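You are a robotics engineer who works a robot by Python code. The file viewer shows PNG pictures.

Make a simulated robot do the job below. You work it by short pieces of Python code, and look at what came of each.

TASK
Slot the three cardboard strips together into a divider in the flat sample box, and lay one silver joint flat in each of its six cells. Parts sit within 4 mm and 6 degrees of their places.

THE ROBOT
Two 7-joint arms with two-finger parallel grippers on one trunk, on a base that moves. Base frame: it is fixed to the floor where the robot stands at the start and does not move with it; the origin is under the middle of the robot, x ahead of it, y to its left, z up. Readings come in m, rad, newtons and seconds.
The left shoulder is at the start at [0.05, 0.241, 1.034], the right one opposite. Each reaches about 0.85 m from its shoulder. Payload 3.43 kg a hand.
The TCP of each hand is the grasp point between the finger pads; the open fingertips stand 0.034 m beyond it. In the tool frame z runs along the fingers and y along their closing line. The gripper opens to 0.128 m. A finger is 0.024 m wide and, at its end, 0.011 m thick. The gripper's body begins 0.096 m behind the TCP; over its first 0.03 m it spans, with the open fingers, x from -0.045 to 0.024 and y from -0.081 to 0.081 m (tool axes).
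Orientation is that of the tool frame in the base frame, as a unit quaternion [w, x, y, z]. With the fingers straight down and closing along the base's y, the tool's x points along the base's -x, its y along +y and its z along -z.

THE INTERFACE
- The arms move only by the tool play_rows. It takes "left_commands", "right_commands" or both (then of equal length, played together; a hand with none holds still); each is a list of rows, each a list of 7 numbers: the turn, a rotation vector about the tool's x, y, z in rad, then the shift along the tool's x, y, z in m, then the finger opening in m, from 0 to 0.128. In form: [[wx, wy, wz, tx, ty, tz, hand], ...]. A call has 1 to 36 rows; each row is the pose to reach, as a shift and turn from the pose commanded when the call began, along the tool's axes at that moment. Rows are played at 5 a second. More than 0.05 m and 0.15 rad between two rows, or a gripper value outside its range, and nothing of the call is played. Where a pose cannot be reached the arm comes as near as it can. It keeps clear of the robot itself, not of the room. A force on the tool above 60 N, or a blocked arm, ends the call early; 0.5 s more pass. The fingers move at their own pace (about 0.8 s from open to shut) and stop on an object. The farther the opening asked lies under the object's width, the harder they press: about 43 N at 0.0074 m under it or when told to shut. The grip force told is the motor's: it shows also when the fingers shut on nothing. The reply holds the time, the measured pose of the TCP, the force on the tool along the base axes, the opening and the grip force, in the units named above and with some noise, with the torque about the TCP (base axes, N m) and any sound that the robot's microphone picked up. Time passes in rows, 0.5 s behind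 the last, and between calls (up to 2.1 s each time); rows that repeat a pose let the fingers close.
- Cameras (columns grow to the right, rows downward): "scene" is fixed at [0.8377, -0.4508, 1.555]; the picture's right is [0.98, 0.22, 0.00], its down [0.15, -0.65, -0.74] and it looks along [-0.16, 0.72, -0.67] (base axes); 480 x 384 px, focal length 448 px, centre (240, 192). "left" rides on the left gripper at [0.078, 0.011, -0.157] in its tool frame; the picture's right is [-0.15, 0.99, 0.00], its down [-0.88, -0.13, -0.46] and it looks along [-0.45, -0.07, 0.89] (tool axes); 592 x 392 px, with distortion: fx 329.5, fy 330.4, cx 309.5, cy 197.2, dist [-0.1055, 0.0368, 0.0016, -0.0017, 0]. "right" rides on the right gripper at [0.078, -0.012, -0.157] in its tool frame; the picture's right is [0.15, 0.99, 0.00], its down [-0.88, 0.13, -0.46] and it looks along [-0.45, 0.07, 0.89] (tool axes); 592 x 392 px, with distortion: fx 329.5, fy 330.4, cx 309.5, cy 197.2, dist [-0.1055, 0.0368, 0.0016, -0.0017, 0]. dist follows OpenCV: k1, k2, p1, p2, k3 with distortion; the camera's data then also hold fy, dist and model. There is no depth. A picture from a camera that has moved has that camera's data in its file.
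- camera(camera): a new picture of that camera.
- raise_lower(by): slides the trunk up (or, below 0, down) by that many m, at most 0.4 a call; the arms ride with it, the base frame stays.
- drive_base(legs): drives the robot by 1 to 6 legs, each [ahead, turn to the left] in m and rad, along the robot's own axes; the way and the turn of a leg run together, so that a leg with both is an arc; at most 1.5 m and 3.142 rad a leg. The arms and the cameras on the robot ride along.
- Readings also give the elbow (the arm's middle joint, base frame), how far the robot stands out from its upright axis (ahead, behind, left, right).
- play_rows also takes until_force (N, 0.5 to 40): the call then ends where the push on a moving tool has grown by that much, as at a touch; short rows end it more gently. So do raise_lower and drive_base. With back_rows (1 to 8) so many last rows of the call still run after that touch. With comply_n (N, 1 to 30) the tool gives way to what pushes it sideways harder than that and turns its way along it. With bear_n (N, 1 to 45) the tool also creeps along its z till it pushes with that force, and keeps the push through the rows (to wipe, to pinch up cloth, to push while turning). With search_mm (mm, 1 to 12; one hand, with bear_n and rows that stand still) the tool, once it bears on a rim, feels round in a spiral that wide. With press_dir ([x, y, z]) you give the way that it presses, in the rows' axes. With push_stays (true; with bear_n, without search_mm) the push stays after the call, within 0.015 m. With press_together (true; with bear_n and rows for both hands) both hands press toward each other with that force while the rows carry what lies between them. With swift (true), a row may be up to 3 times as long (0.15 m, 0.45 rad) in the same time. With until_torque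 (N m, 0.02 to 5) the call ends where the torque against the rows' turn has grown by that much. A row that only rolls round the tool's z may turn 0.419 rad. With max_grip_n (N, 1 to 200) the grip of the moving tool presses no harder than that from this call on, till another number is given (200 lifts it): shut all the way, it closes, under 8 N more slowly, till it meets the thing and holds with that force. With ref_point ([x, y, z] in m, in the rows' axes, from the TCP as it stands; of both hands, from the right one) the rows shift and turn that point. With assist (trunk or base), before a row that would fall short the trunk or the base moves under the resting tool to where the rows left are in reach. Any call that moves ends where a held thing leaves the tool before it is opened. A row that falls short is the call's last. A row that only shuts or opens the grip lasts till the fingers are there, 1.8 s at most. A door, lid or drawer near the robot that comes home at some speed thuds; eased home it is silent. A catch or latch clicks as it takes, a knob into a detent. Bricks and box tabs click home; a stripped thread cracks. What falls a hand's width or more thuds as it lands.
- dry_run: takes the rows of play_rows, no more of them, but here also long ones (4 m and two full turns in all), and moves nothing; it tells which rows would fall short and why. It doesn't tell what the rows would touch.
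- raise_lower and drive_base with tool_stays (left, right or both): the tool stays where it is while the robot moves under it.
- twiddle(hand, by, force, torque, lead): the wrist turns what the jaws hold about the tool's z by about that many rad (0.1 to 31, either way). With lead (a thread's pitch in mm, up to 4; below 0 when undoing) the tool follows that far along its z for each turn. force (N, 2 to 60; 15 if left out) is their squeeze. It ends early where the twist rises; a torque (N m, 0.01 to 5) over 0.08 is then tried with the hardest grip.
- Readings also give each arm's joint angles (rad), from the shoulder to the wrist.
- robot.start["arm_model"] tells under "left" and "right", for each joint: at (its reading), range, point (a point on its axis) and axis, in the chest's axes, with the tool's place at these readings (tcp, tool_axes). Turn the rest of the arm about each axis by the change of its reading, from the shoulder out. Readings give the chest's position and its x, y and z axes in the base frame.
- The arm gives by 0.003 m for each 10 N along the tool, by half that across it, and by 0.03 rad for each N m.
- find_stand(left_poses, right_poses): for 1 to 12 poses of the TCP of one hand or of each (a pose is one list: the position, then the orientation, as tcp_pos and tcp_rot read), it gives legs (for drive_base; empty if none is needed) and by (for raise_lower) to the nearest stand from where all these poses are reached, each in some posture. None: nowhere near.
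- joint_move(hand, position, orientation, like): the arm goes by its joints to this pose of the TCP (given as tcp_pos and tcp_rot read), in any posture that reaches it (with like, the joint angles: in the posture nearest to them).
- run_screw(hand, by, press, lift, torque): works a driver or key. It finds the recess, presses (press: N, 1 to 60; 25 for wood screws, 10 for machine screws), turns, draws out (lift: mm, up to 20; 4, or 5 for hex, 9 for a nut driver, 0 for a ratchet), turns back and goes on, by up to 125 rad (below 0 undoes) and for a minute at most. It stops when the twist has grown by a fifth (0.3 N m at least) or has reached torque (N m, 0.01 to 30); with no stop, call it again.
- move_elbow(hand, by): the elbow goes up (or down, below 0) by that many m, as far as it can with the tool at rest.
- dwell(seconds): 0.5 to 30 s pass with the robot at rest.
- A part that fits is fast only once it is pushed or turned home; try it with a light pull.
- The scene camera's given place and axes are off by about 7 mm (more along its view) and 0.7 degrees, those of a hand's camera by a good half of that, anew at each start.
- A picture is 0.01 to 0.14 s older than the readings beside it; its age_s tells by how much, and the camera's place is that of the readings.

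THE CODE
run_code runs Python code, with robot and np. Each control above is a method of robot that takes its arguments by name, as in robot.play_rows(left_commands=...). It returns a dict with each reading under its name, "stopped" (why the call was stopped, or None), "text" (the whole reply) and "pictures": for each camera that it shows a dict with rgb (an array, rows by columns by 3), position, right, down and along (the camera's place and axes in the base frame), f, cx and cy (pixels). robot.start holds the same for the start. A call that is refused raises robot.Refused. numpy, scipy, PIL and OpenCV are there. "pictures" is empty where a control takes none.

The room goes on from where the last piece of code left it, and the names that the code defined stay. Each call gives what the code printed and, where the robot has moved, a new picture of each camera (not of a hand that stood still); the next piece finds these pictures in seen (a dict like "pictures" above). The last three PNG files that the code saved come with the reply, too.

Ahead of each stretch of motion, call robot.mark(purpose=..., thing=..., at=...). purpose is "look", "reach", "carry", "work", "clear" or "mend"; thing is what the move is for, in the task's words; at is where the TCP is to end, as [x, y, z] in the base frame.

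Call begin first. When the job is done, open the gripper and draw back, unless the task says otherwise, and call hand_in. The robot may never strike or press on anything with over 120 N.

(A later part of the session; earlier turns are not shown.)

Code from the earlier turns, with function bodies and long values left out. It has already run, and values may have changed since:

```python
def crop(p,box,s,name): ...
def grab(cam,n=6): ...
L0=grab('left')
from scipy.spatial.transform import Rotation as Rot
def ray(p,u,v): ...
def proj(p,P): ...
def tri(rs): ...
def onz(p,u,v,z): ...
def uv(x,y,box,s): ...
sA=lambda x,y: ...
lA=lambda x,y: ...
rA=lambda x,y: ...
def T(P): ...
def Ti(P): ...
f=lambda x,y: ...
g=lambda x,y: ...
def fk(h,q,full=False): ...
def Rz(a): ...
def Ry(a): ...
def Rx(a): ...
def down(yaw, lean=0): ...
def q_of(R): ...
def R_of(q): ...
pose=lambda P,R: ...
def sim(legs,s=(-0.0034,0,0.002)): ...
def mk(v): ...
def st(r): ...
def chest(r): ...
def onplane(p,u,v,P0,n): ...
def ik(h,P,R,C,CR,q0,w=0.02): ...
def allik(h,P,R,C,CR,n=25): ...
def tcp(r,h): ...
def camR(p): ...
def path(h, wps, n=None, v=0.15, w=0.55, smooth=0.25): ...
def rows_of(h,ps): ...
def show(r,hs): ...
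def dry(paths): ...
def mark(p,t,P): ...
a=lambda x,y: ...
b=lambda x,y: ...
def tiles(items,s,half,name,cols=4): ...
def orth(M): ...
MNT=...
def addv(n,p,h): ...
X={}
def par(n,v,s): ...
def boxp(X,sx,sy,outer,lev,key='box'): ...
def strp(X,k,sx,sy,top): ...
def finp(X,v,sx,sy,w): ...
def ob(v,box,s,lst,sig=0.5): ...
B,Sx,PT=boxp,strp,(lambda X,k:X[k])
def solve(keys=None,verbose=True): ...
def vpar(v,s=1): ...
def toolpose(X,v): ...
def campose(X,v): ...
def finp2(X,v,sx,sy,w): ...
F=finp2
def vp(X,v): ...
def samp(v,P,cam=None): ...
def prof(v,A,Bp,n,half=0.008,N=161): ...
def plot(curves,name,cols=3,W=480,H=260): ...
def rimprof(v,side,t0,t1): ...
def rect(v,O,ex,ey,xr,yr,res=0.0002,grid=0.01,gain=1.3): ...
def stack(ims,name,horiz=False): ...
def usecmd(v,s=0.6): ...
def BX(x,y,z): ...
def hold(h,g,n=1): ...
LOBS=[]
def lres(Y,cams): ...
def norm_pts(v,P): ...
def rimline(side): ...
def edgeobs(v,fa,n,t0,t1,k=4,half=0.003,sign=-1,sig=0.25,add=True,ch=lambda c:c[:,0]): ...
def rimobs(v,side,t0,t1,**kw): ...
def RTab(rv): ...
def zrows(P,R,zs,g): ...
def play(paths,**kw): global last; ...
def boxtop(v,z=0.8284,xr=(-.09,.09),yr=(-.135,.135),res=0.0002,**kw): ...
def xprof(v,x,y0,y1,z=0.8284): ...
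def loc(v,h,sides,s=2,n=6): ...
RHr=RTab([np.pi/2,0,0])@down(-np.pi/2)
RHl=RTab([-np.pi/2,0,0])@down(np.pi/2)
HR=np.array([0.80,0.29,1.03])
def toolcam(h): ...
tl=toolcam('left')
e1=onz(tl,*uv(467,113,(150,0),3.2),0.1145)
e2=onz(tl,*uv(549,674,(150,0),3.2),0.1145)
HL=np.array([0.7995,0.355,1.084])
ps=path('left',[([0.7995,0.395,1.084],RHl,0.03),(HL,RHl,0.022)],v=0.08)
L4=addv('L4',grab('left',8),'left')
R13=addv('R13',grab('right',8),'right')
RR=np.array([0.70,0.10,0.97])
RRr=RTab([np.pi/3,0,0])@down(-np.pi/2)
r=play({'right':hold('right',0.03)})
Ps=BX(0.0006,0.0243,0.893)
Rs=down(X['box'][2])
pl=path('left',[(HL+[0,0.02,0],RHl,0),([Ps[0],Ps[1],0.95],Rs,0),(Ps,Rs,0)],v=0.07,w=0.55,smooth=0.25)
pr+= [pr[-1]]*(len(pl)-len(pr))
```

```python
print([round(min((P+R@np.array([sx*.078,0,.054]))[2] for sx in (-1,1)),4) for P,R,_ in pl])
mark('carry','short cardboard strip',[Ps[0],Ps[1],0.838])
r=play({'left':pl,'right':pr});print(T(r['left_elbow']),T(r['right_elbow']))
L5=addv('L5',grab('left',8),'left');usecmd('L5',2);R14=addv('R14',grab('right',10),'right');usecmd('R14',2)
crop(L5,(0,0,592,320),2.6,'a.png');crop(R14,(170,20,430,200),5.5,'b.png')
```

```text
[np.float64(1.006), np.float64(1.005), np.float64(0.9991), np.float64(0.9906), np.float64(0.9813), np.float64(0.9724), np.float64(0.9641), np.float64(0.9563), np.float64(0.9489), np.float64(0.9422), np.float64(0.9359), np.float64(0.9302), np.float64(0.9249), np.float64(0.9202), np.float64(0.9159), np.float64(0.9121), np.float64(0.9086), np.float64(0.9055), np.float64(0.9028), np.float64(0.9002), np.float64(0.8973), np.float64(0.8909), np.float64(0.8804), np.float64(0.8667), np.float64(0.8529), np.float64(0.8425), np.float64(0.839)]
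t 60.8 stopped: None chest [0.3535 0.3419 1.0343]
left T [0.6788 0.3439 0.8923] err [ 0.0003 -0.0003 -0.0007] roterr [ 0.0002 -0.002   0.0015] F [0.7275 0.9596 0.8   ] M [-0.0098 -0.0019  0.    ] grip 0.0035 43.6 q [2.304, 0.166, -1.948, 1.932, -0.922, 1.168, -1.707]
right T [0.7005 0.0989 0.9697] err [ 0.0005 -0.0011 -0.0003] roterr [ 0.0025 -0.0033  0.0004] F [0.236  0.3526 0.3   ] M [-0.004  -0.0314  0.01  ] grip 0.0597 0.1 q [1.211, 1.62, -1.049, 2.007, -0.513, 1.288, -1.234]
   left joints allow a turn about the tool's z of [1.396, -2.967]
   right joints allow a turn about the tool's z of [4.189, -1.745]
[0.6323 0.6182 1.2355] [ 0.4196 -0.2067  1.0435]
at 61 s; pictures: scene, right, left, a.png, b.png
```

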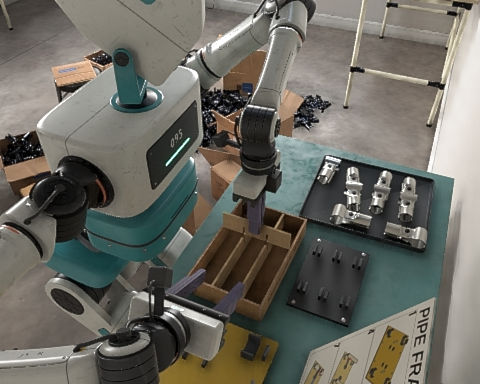

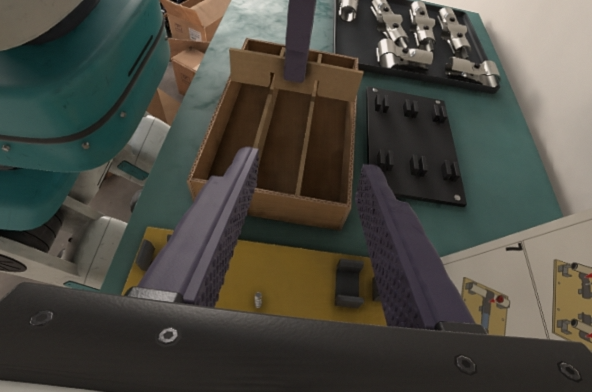

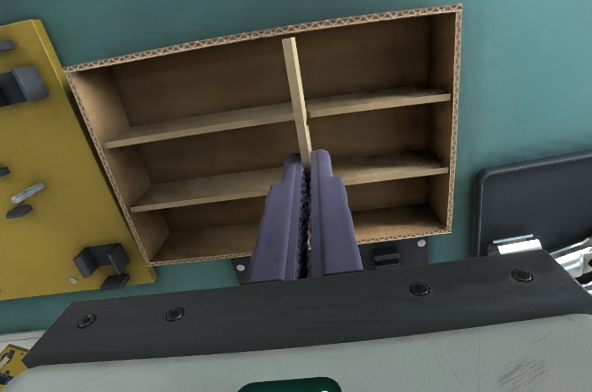

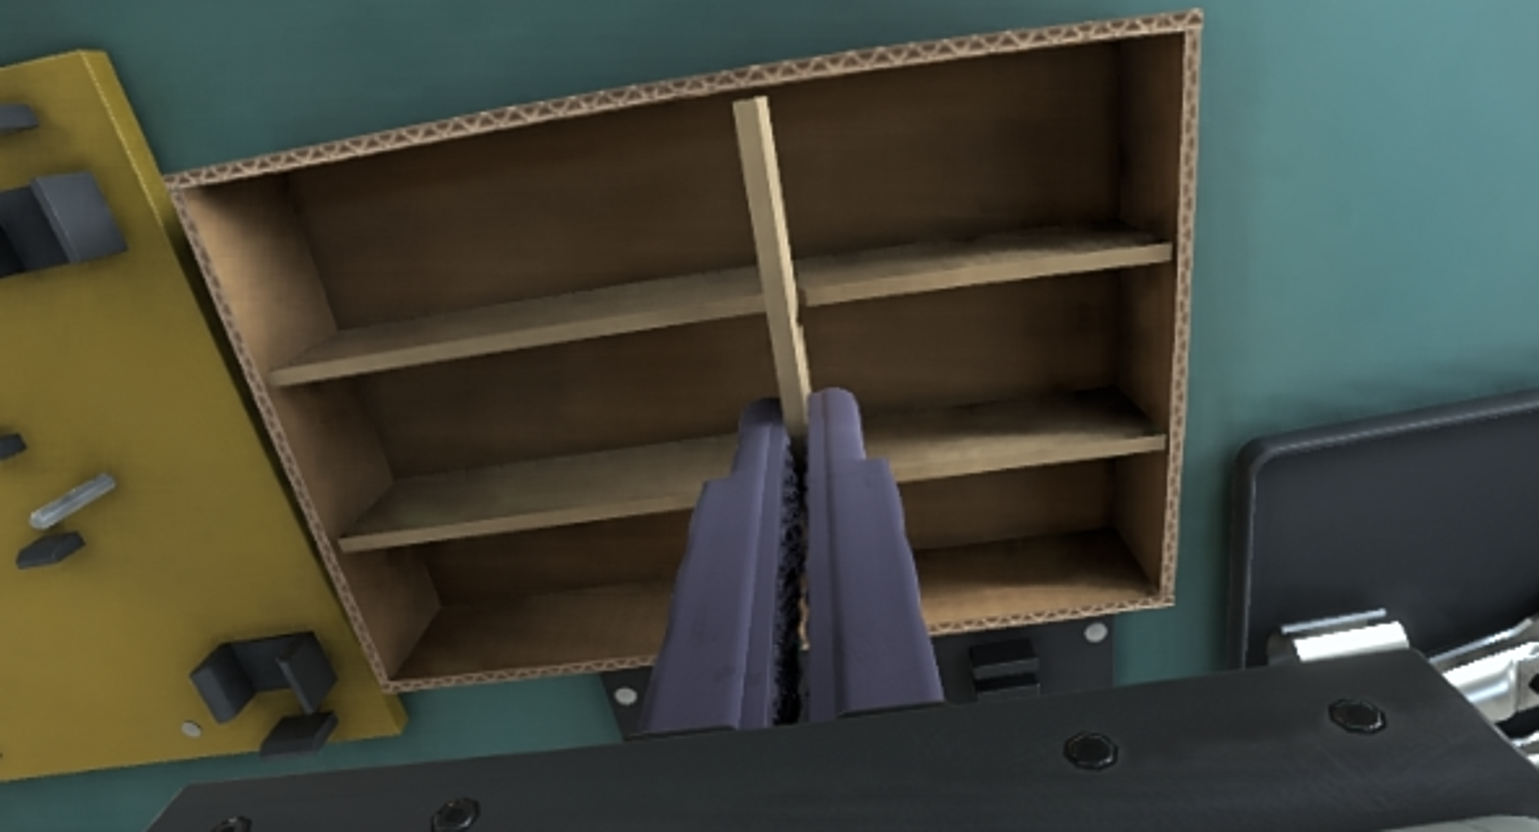

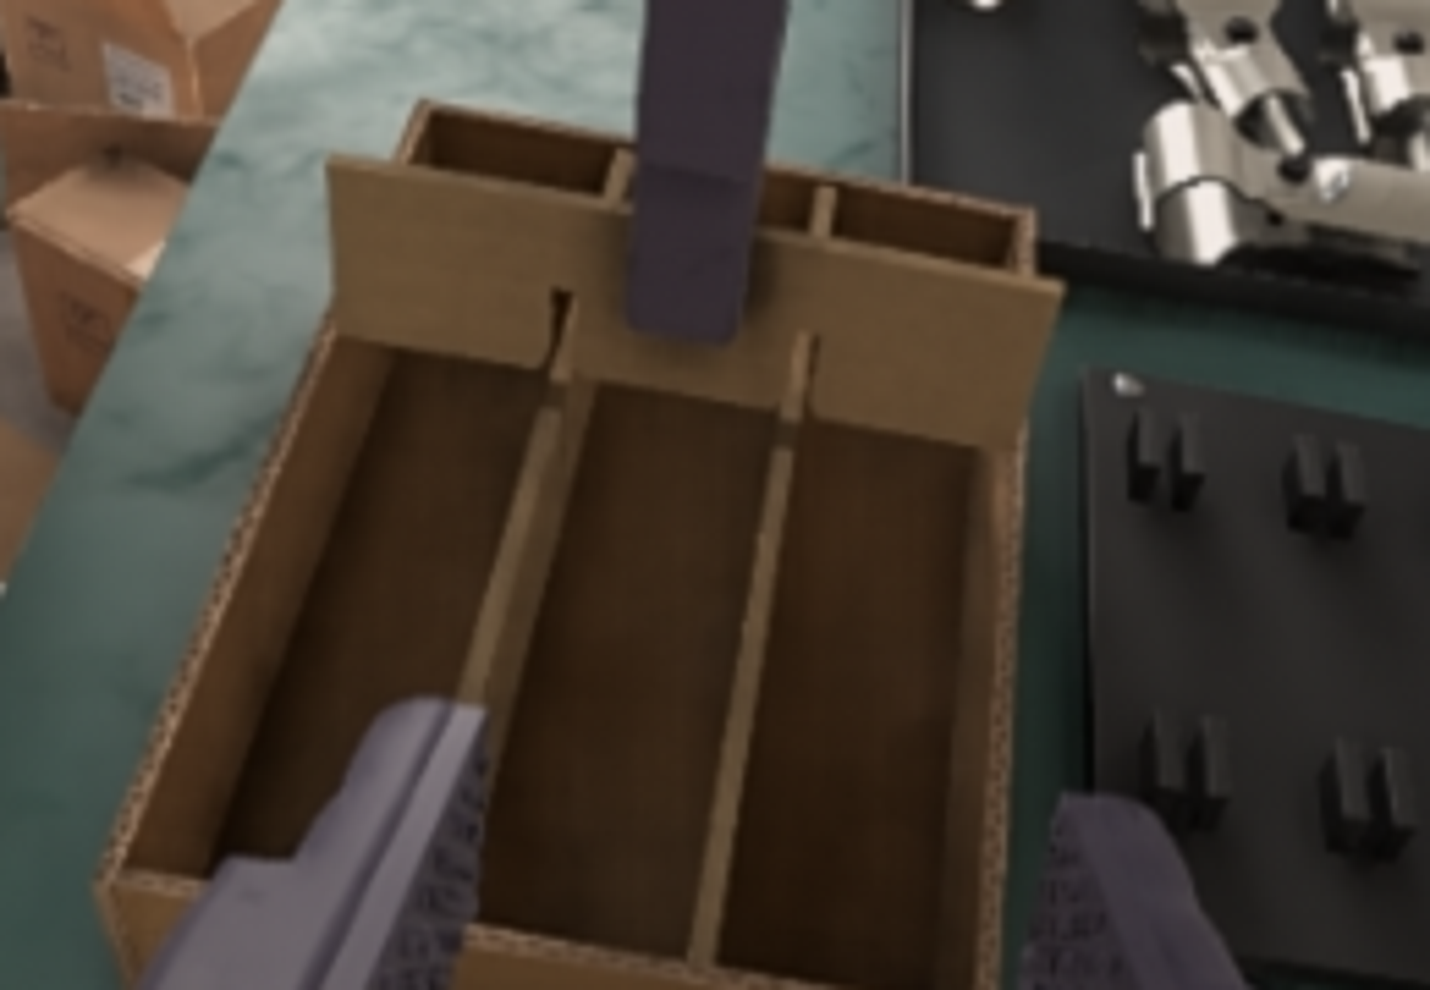

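```python
ob('L5',(0,0),2.6,[(B,(-1,1,1,'t'),(1202,8)),(B,(1,1,1,'t'),(1173,604)),(B,(-1,-1,1,'t'),(163,176)),(B,(1,-1,1,'t'),(385,693)),(PT,('sc2',),(1096,632)),(PT,('sc1',),(626,695))],.5)
ob('L4',(200,0),4.5,[(F,('L4',1,-1,.022),(399,697)),(F,('L4',1,1,.022),(565,671))],.5)
ob('R14',(170,20),5.5,[(B,(-1,1,1,'t'),(421,98)),(B,(1,1,1,'t'),(1035,208)),(B,(-1,-1,1,'t'),(94,884))],.5)
solve(['nL5','nR14'],False)
for a_ in [('L5','x-',.05,.97),('L5','y+',.03,.97),('L5','x+',.02,.22),('L5','x+',.7,.97),('R14','x-',.03,.55),('R14','x+',.03,.55)]: rimobs(*a_,half=.0015)
solve([k for k in X if k not in ('nR7','nR8','nR12','nR13','nL3','nL1','nL4')],False)
for k in ('left','right','box','boxd','nL5','nR14','fin'):print(k,X[k])
Rb=Rz(X['box'][2])
def toB(P): return Rb.T@(np.array(P)-BX(0,0,0))
print('tcp in box',toB(toolpose(X,'L5')[0]))
rect('R14',BX(0,0.0243-0.00225,0.8284),Rb[:,0],[0,0,1],(-.095,.095),(-.03,.065),res=.00013,gain=1.7).save('a.png')
def yprof(v,y,x0,x1,z): return ('%s y%.1f x%d'%(v,y*1e3,(x0+x1)*500),*prof(v,BX(x0,y,z),BX(x1,y,z),Rb[:,1]))
def vprof(v,x,y,z0,z1): return ('%s x%.1f z'%(v,x*1e3),*prof(v,BX(x,y,z0),BX(x,y,z1),Rb[:,0]))
plot([yprof('L5',.0243,-.075,-.06,.8835),yprof('L5',.0243,-.035,-.025,.8835),xprof('L5',-.0775,.0233,.0253,.8835),
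 vprof('R14',-.0775,.022,.86,.88),vprof('R14',.0787,.022,.85,.88),yprof('L5',.0243,-.028,-.025,.8284),xprof('R14',-.02725,-.02,.01),xprof('R14',.02725,-.02,.01),xprof('L5',-.02725,0.0,.015)],'b.png')
```

```text
L5 x- [ 0.05  0.18  0.15 -0.08]
L5 y+ [ 0.12 -0.01  0.03 -0.  ]
L5 x+ [-0.03 -0.11  0.12  0.12]
L5 x+ [0.47 0.54 0.51 0.19]
R14 x- [-1.28 -1.37 -1.35 -1.34]
R14 x+ [-0.92 -0.74 -0.76 -0.56]
left [ 0.0003  0.0023 -0.0049  0.0007  0.0005 -0.0061]
right [ 0.0007 -0.0024  0.009  -0.0004  0.0003 -0.0018]
box [ 0.6769  0.3203 -0.0377]
boxd [0.1588 0.2529 0.0046 0.8312 0.7827 0.7845]
nL5 [ 0.      0.0007  0.0003 -0.0014  0.0011  0.0028]
nR14 [ 0.0007 -0.0019  0.0036 -0.0024  0.0009  0.001 ]
fin [0.0117 0.0318 0.0004]
tcp in box [0.0007 0.0247 0.8933]
at 61 s; pictures: a.png, b.png
```

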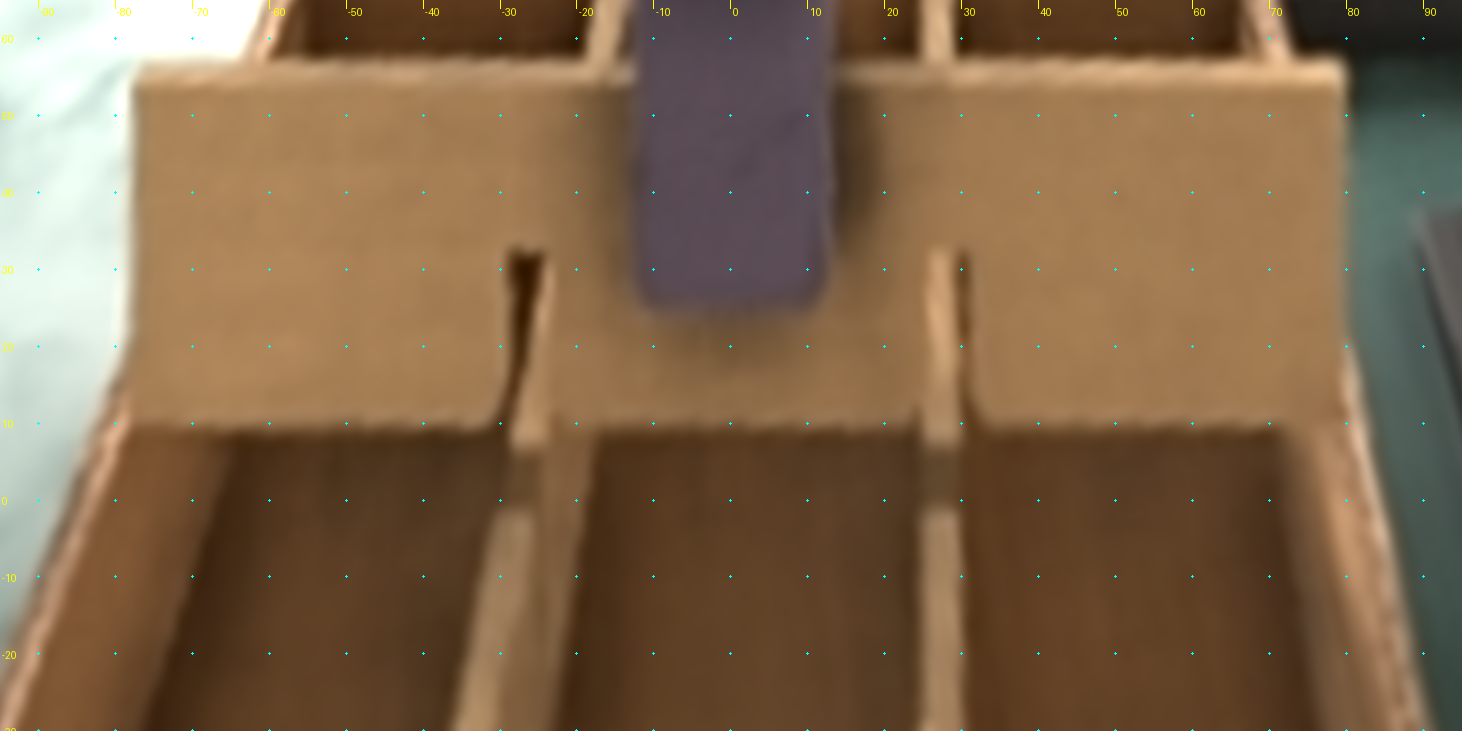

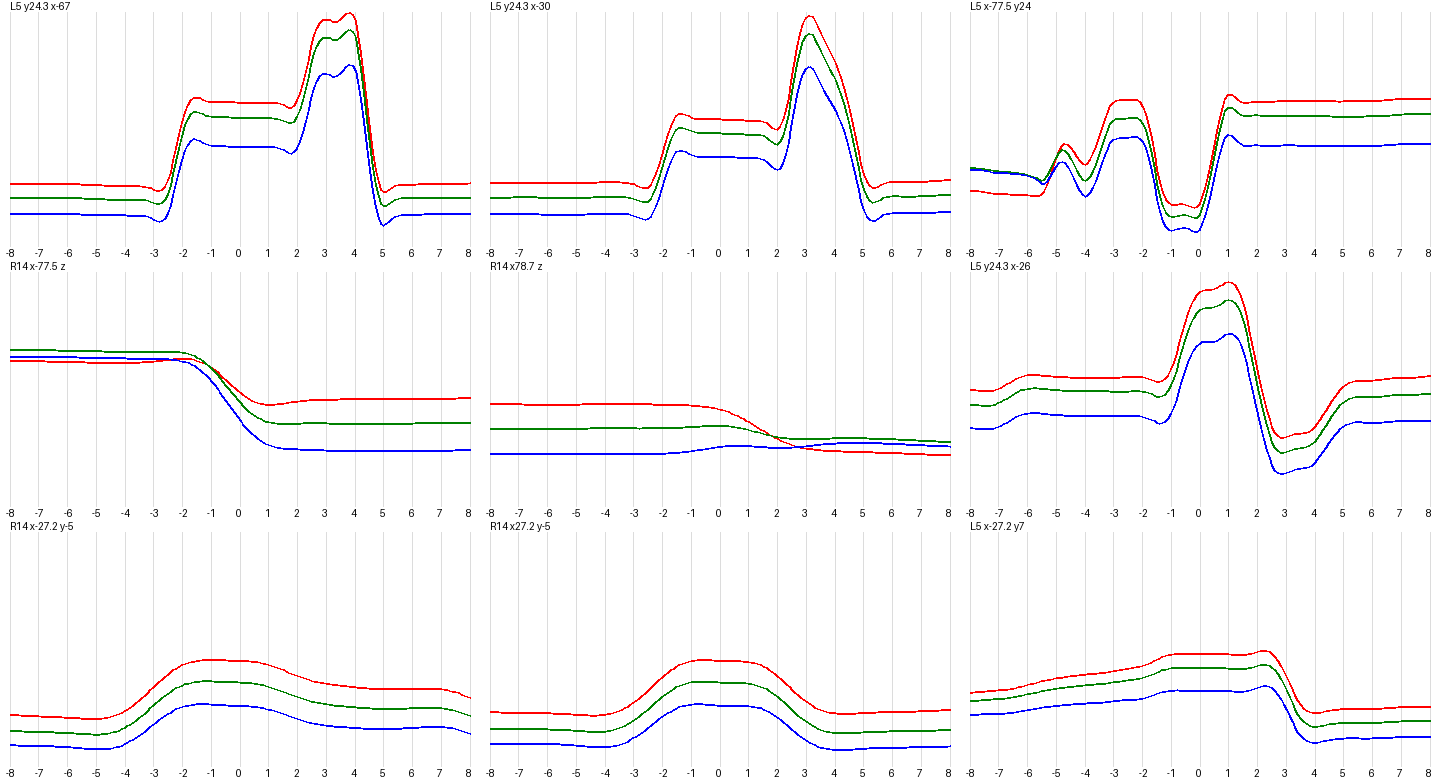

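```python
LOBS[:]=[l for l in LOBS if l[0]!='R14']
KS=[k for k in X if k not in ('nR7','nR8','nR12','nR13','nL3','nL1','nL4')]
solve(KS,False)
for k in ('left','right','box','boxd','nL5','nR14','fin'):print(k,X[k])
Ps2=Ps+[-0.0006,-0.0002,0]
mark('work','short cardboard strip',[Ps2[0],Ps2[1],0.838])
zs=[0.891,0.888,0.885,0.883,0.881,0.879,0.877,0.874,0.871,0.868,0.865,0.862,0.859,0.856,0.853,0.85,0.847,0.844,0.842,0.8405,0.8395,0.8385,0.8375,0.8365,0.8355,0.8345]
r=play({'left':zrows(Ps2,Rs,zs,0)},until_force=7)
L6=addv('L6',grab('left',8),'left');usecmd('L6',2);R15=addv('R15',grab('right',10),'right');usecmd('R15',2);X['nR15']=X['nR14'].copy()
crop(L6,(0,0,592,320),2.6,'a.png');crop(R15,(170,20,430,200),5.5,'b.png')
```

```text
left [ 0.0004  0.0024 -0.0051  0.0007  0.0004 -0.0062]
right [ 0.0007 -0.0022  0.009   0.0001  0.0005 -0.0019]
box [ 0.6769  0.3201 -0.0374]
boxd [0.159  0.2532 0.0046 0.8312 0.7828 0.7844]
nL5 [-0.0001  0.0005  0.0004 -0.0014  0.0009  0.003 ]
nR14 [ 0.0004 -0.0005  0.0002  0.0009 -0.0002  0.0003]
fin [0.0117 0.0316 0.0004]
t 66.2 stopped: stopped in row 24 (left hand): the force on the tool changed by as much as was asked; the commanded pose now lies on the row's line, as far along as the tool got chest [0.3535 0.3419 1.0339]
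left T [0.6773 0.3434 0.8407] err [-0.0006 -0.0006  0.    ] roterr [ 0.0023 -0.0038  0.0015] F [ 0.5293 -0.0991 -0.1   ] M [-0.0059 -0.0216 -0.01  ] grip 0.0035 43.0 q [2.238, 0.117, -2.032, 1.974, -1.021, 1.045, -1.648]
   left joints allow a turn about the tool's z of [1.396, -2.967]
   stopped in row 24 (left hand) the force on the tool changed by as much as was asked; the commanded pose now lies on the row's line, as far along as the tool got
at 66 s; pictures: scene, left, a.png, b.png
```

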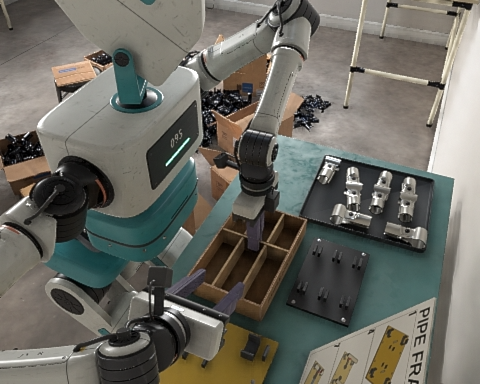

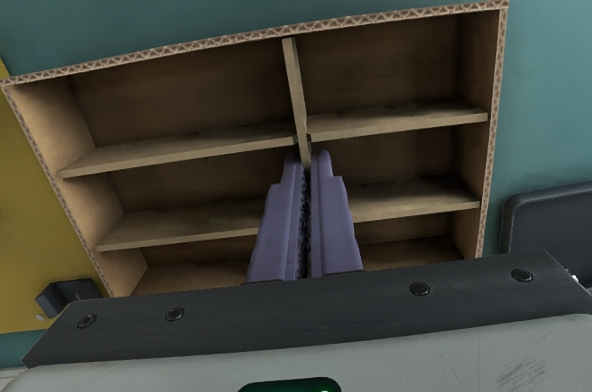

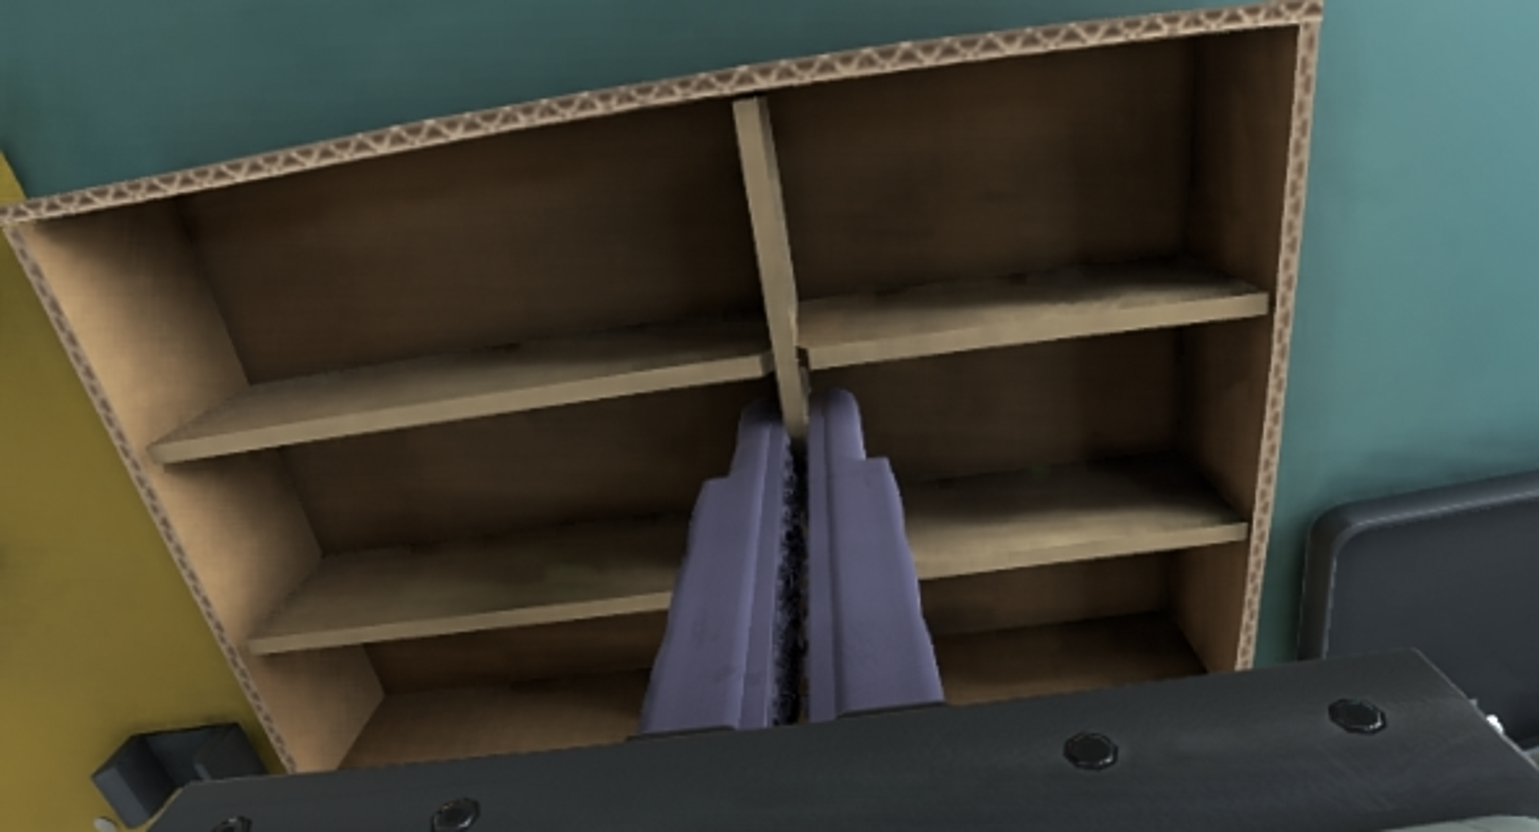

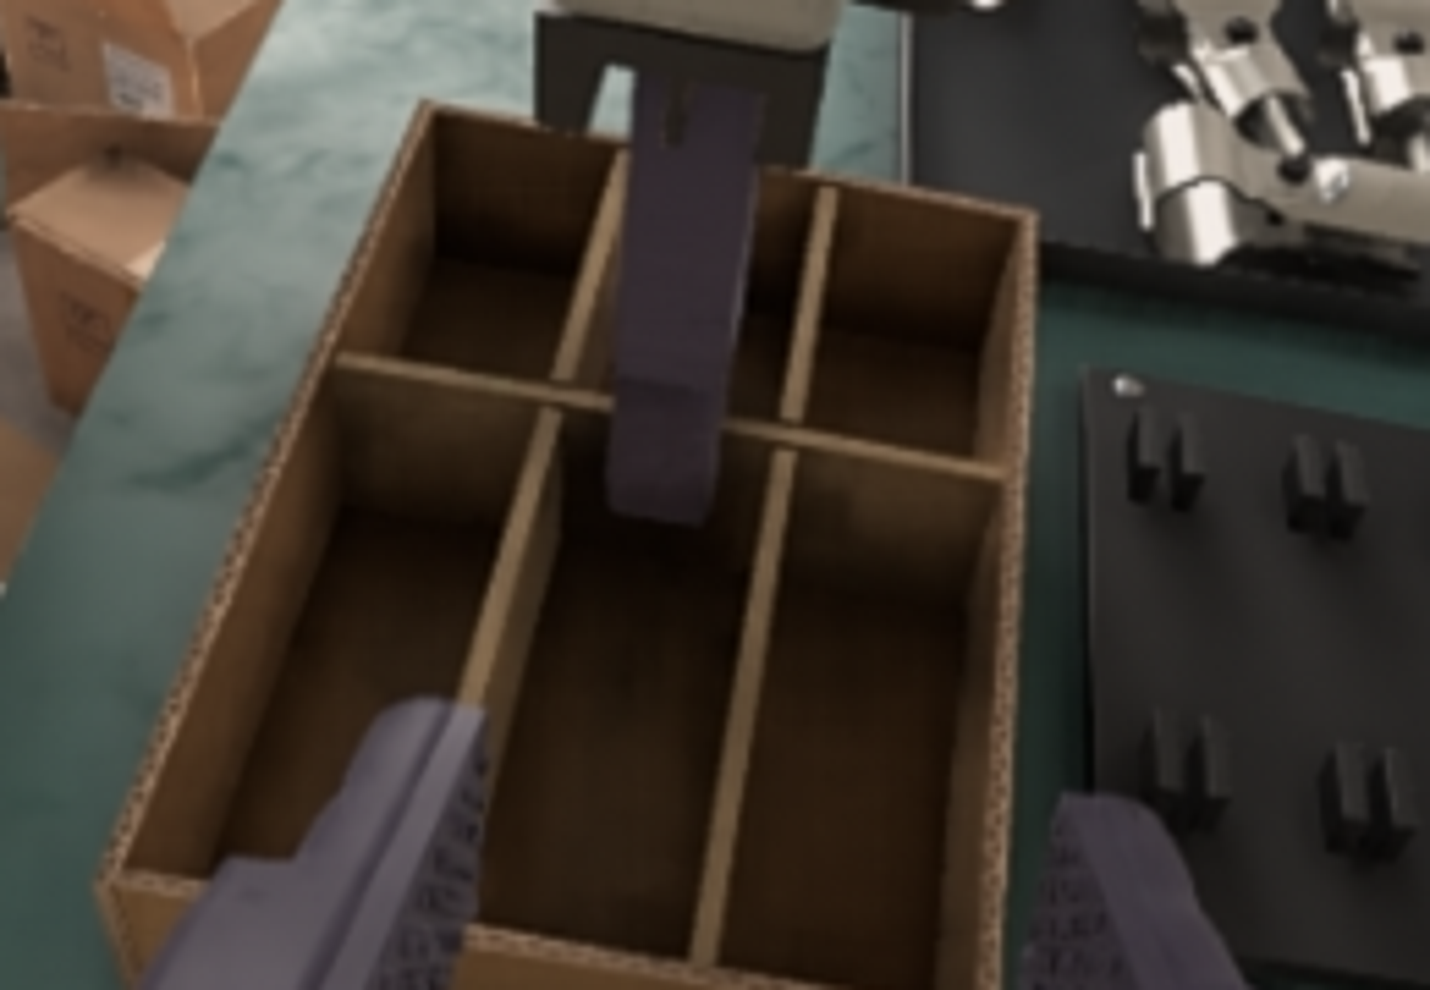

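```python
Rb=Rz(X['box'][2])
stack([rect('R15',BX(0,0.0243,0.83),Rb[:,0],[0,0,1],(-.095,.095),(-.05,.02),res=.00013,gain=2),rect('R14',BX(0,0.0243,0.83),Rb[:,0],[0,0,1],(-.095,.095),(-.02,.02),res=.00013,gain=2)],'a.png')
print(r['text'])
```

```text
time_s: 66.2
left_tcp_pos: [0.7311, 0.2053, 0.8407]
left_tcp_rot: [0.002, 0.115, 0.993, 0.001]
left_wrist_force: [0.5, -0.2, -0.1]
left_moment: [-0.01, -0.02, -0.01]
left_grip_width: 0.0035
left_finger_force: 43.0
left_joint angles: [2.238, 0.117, -2.032, 1.974, -1.021, 1.045, -1.648]
left_elbow: [0.7548, 0.468, 1.2203]
right_tcp_pos: [0.7064, -0.039, 0.9697]
right_tcp_rot: [-0.317, 0.668, 0.55, 0.388]
right_wrist_force: [-0.4, 0.1, -0.2]
right_moment: [0.0, 0.03, 0.0]
right_grip_width: 0.0597
right_finger_force: 0.0
right_joint angles: [1.211, 1.62, -1.049, 2.005, -0.513, 1.288, -1.232]
right_elbow: [0.3715, -0.2843, 1.0435]
left joints allow a turn about the tool's z of: [1.396, -2.967]
trunk travel left (down, up): [-0.205, 0.196]
robot x, y, heading: [0.4144, 0.2684, -0.177]
stands out: [0.405, 0.28, 0.327, 0.61]
chest position: [0.4132, 0.2667, 1.0339]
chest axes: [[0.9847, -0.1743, 0.0], [0.1743, 0.9847, 0.0], [0.0, 0.0, 1.0]]
stopped in row 24 (left hand): the force on the tool changed by as much as was asked; the commanded pose now lies on the row's line, as far along as the tool got
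at 66 s; pictures: a.png
```

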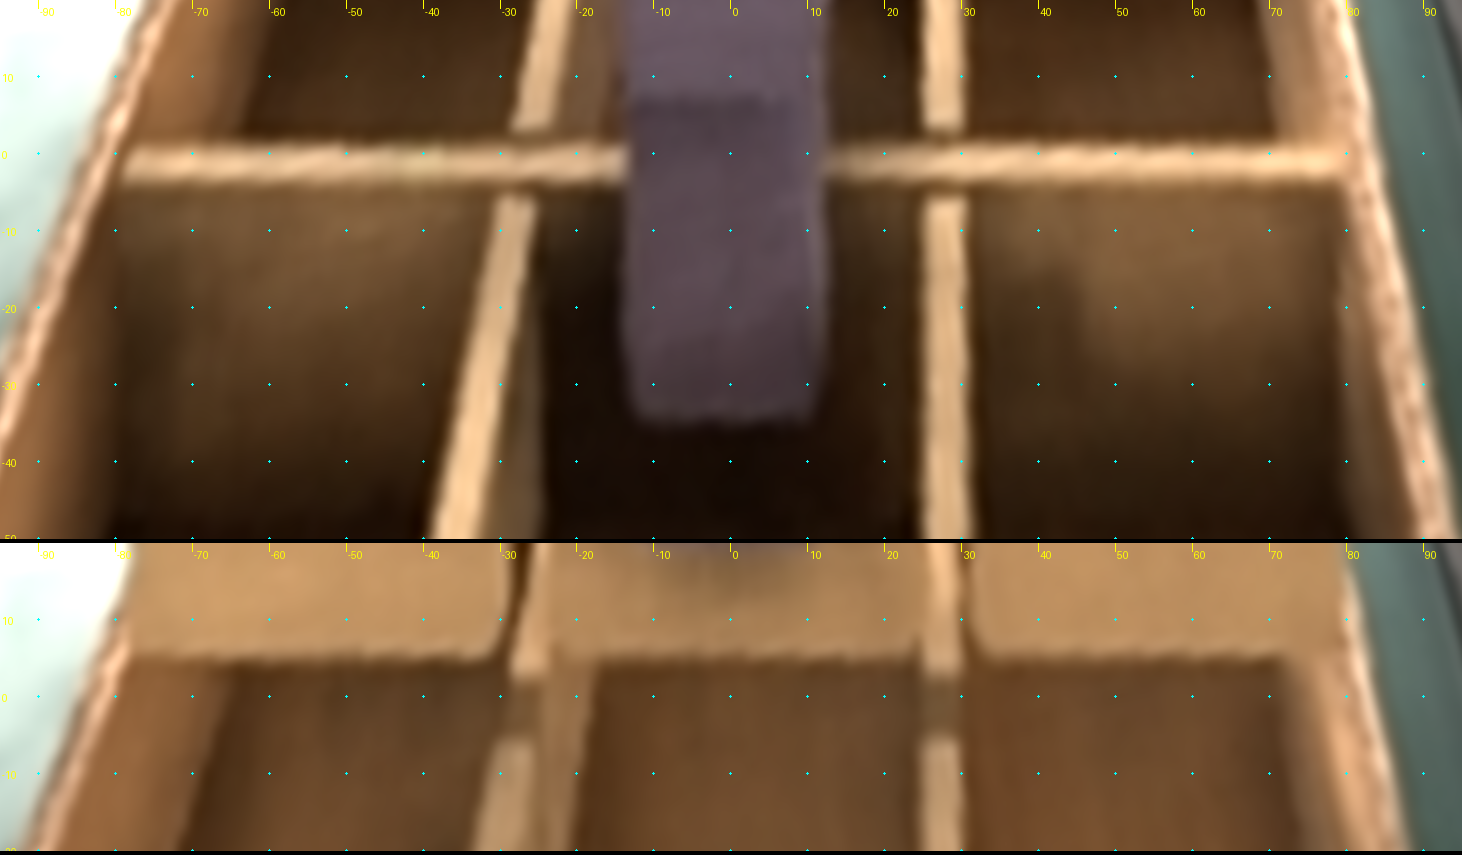

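```python
r=play({'left':zrows(Ps2,Rs,[0.839,0.8375,0.836,0.835,0.834,0.833],0)},until_force=16)
rect('L2',np.array([0,0,0.802]),[1,0,0],[0,1,0],(.71,1.04),(.47,.74),res=.00024,gain=1.2).save('a.png')
rect('R2',np.array([0,0,0.802]),[1,0,0],[0,1,0],(.71,1.04),(.47,.74),res=.00024,gain=1.2).save('b.png')
crop(R14,(330,0,510,100),8,'c.png')
print(campose(X,'L2')[0],campose(X,'R2')[0])
```

```text
t 68.0 stopped: stopped in row 6 (left hand): the force on the tool changed by as much as was asked; the commanded pose now lies on the row's line, as far along as the tool got chest [0.3535 0.3419 1.0338]
left T [0.6773 0.3432 0.8407] err [-0.0006 -0.0008  0.    ] roterr [ 0.0002 -0.002   0.0015] F [-0.0991 -0.5293  0.4   ] M [-0.004  -0.0314  0.01  ] grip 0.0035 42.9 q [2.234, 0.119, -2.028, 1.974, -1.025, 1.047, -1.646]
   left joints allow a turn about the tool's z of [1.396, -2.967]
   stopped in row 6 (left hand) the force on the tool changed by as much as was asked; the commanded pose now lies on the row's line, as far along as the tool got
[0.607  0.6415 1.2938] [0.7161 0.2827 1.1847]
at 68 s; pictures: scene, a.png, b.png, c.png
```

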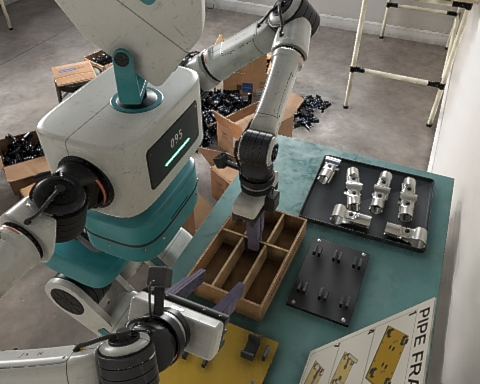

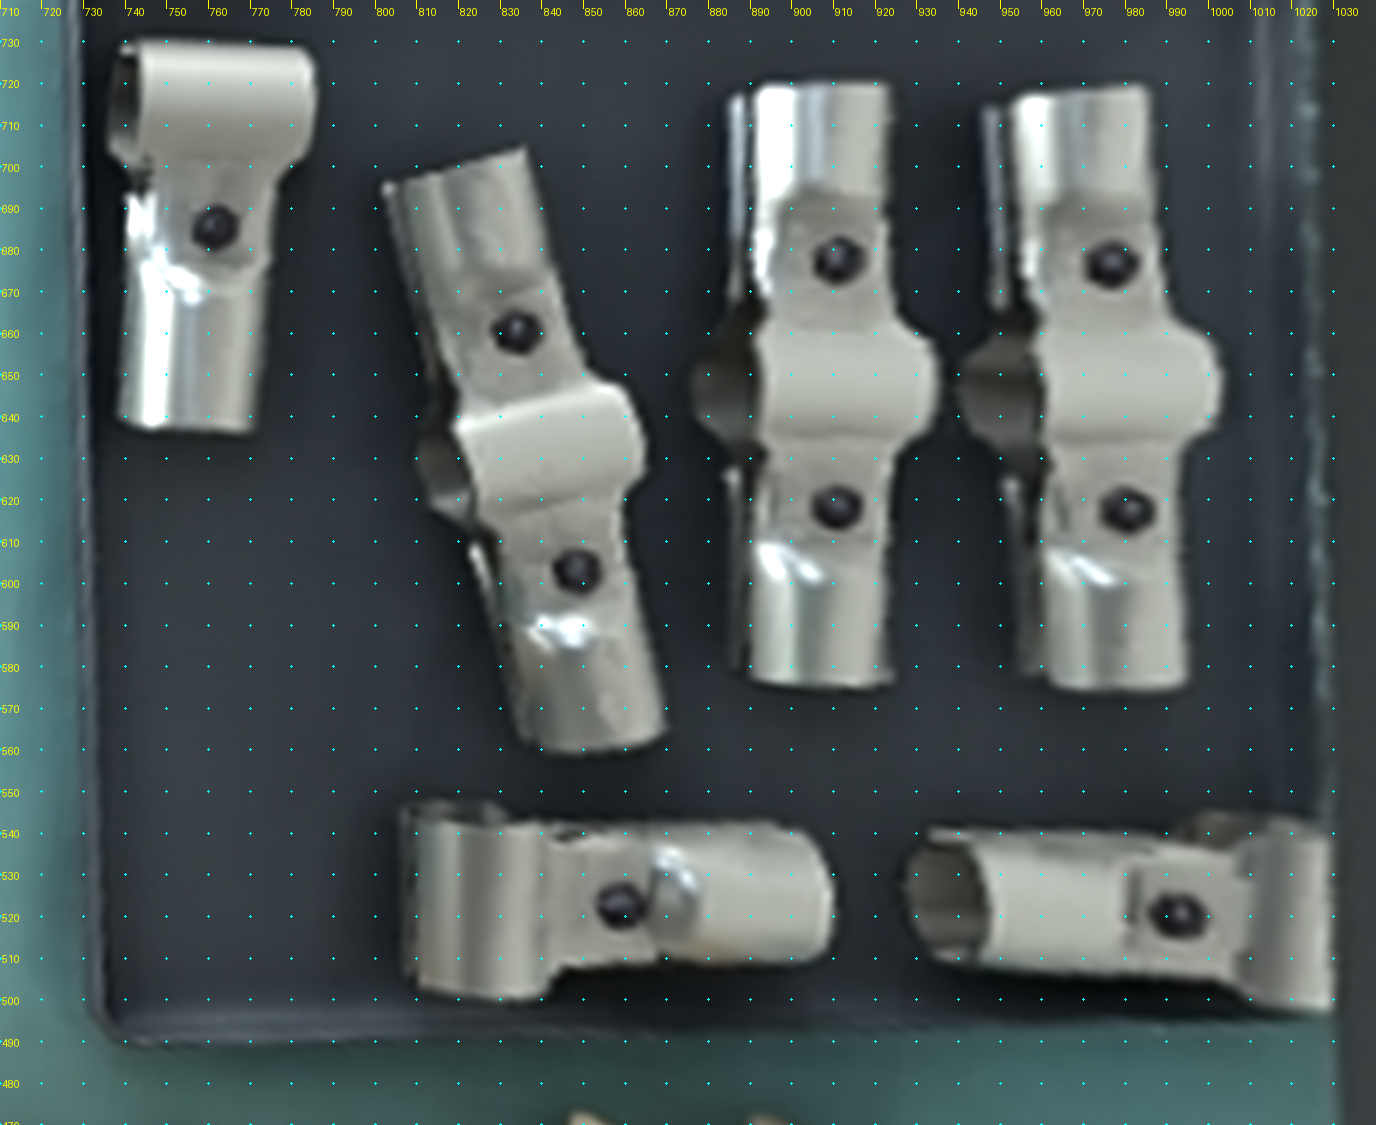

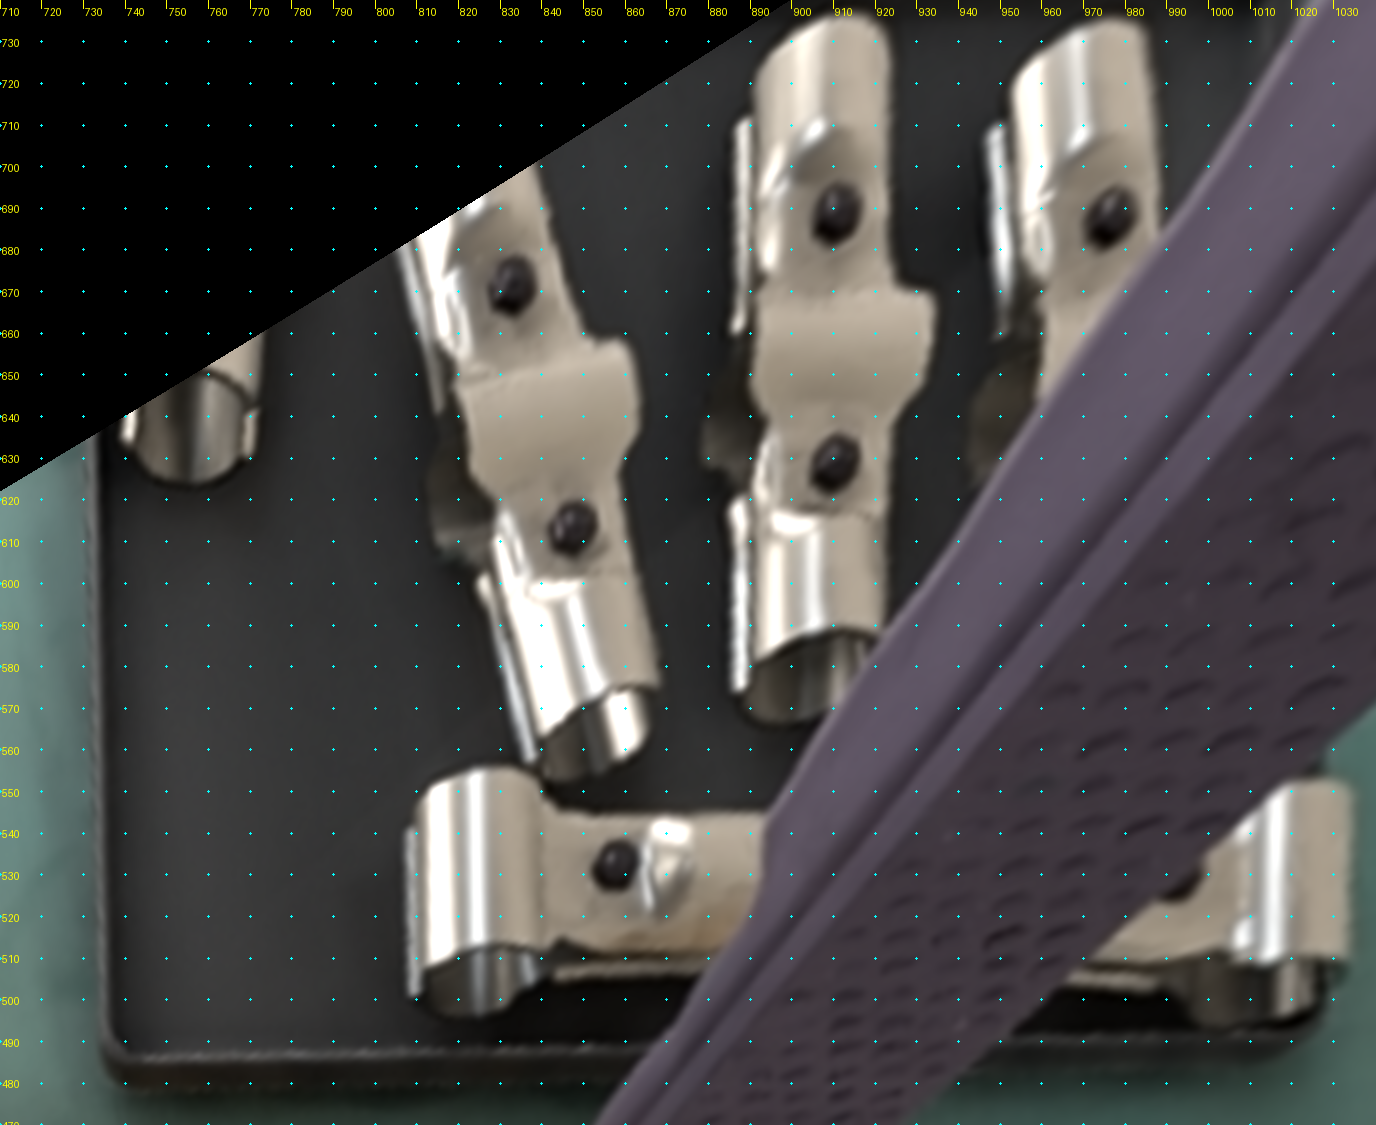

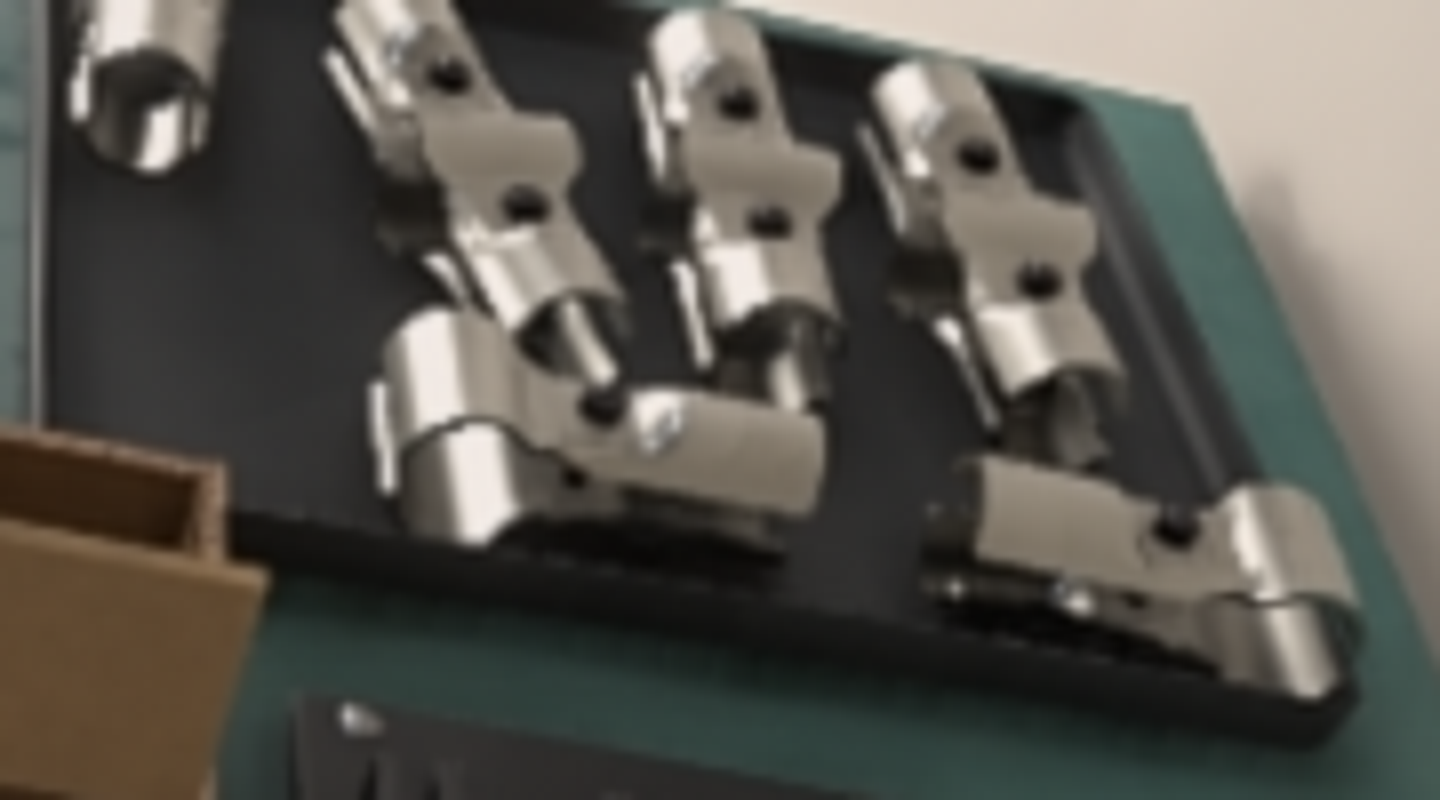

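```python
def rp(x,y): return np.array([.71+x*.00024,.74-y*.00024,.802])
def rr(v,P): o=campose(X,v)[0];d=P-o;return o,d/np.linalg.norm(d)
c14=lambda x,y:ray(vp(X,'R14'),*uv(x,y,(330,0),8))
cs0=lambda x,y:ray(vp(X,'S0'),*uv(x,y,(280,140),7))
BO={}
for n,l,r2,r14,s0 in [('1',(215,228),None,None,(347,181)),('2a',(518,332),(513,286),(449,75),(515,265)),('2b',(577,571),(573,528),(525,203),(519,368)),('3a',(839,260),(836,213),(738,101),(726,290)),('3b',(838,508),(835,462),(769,221),(697,388)),('4a',(1112,265),(1111,217),(979,155),(905,340)),('4b',(1127,510),None,(1040,279),(893,443)),('5',(622,907),(616,865),(603,406),(497,521)),('6',(1178,916),None,(1176,528),(891,637))]:
    rs=[rr('L2',rp(*l))]+([rr('R2',rp(*r2))] if r2 else [])+([c14(*r14)] if r14 else [cs0(*s0)])
    P,e=tri(rs);BO[n]=P;print(n,P,np.round(e,4))
stack([rect('R14',np.array([0,0.503,0]),[1,0,0],[0,0,1],(.79,1.04),(.77,.84),res=.00018),rect('R14',np.array([0,0.637,0]),[1,0,0],[0,0,1],(.72,.80),(.77,.83),res=.00018),rect('R2',np.array([0,0.503,0]),[1,0,0],[0,0,1],(.79,1.04),(.77,.84),res=.00018)],'a.png')
```

```text
1 [0.7576 0.6842 0.8154] [0.0002 0.0002]
2a [0.8295 0.6601 0.8123] [0.0002 0.0007 0.0006]
2b [0.8434 0.6039 0.8124] [0.0001 0.0005 0.0004]
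3a [0.9051 0.6771 0.8122] [0.0002 0.0006 0.0005]
3b [0.9046 0.6188 0.8125] [0.0002 0.0006 0.0006]
4a [0.9692 0.676  0.8122] [0.0003 0.0008 0.0007]
4b [0.9729 0.6181 0.812 ] [0. 0.]
5 [0.8538 0.5251 0.8122] [0.0003 0.0006 0.0006]
6 [0.9848 0.5226 0.8117] [0.0002 0.0002]
at 68 s; pictures: a.png
```

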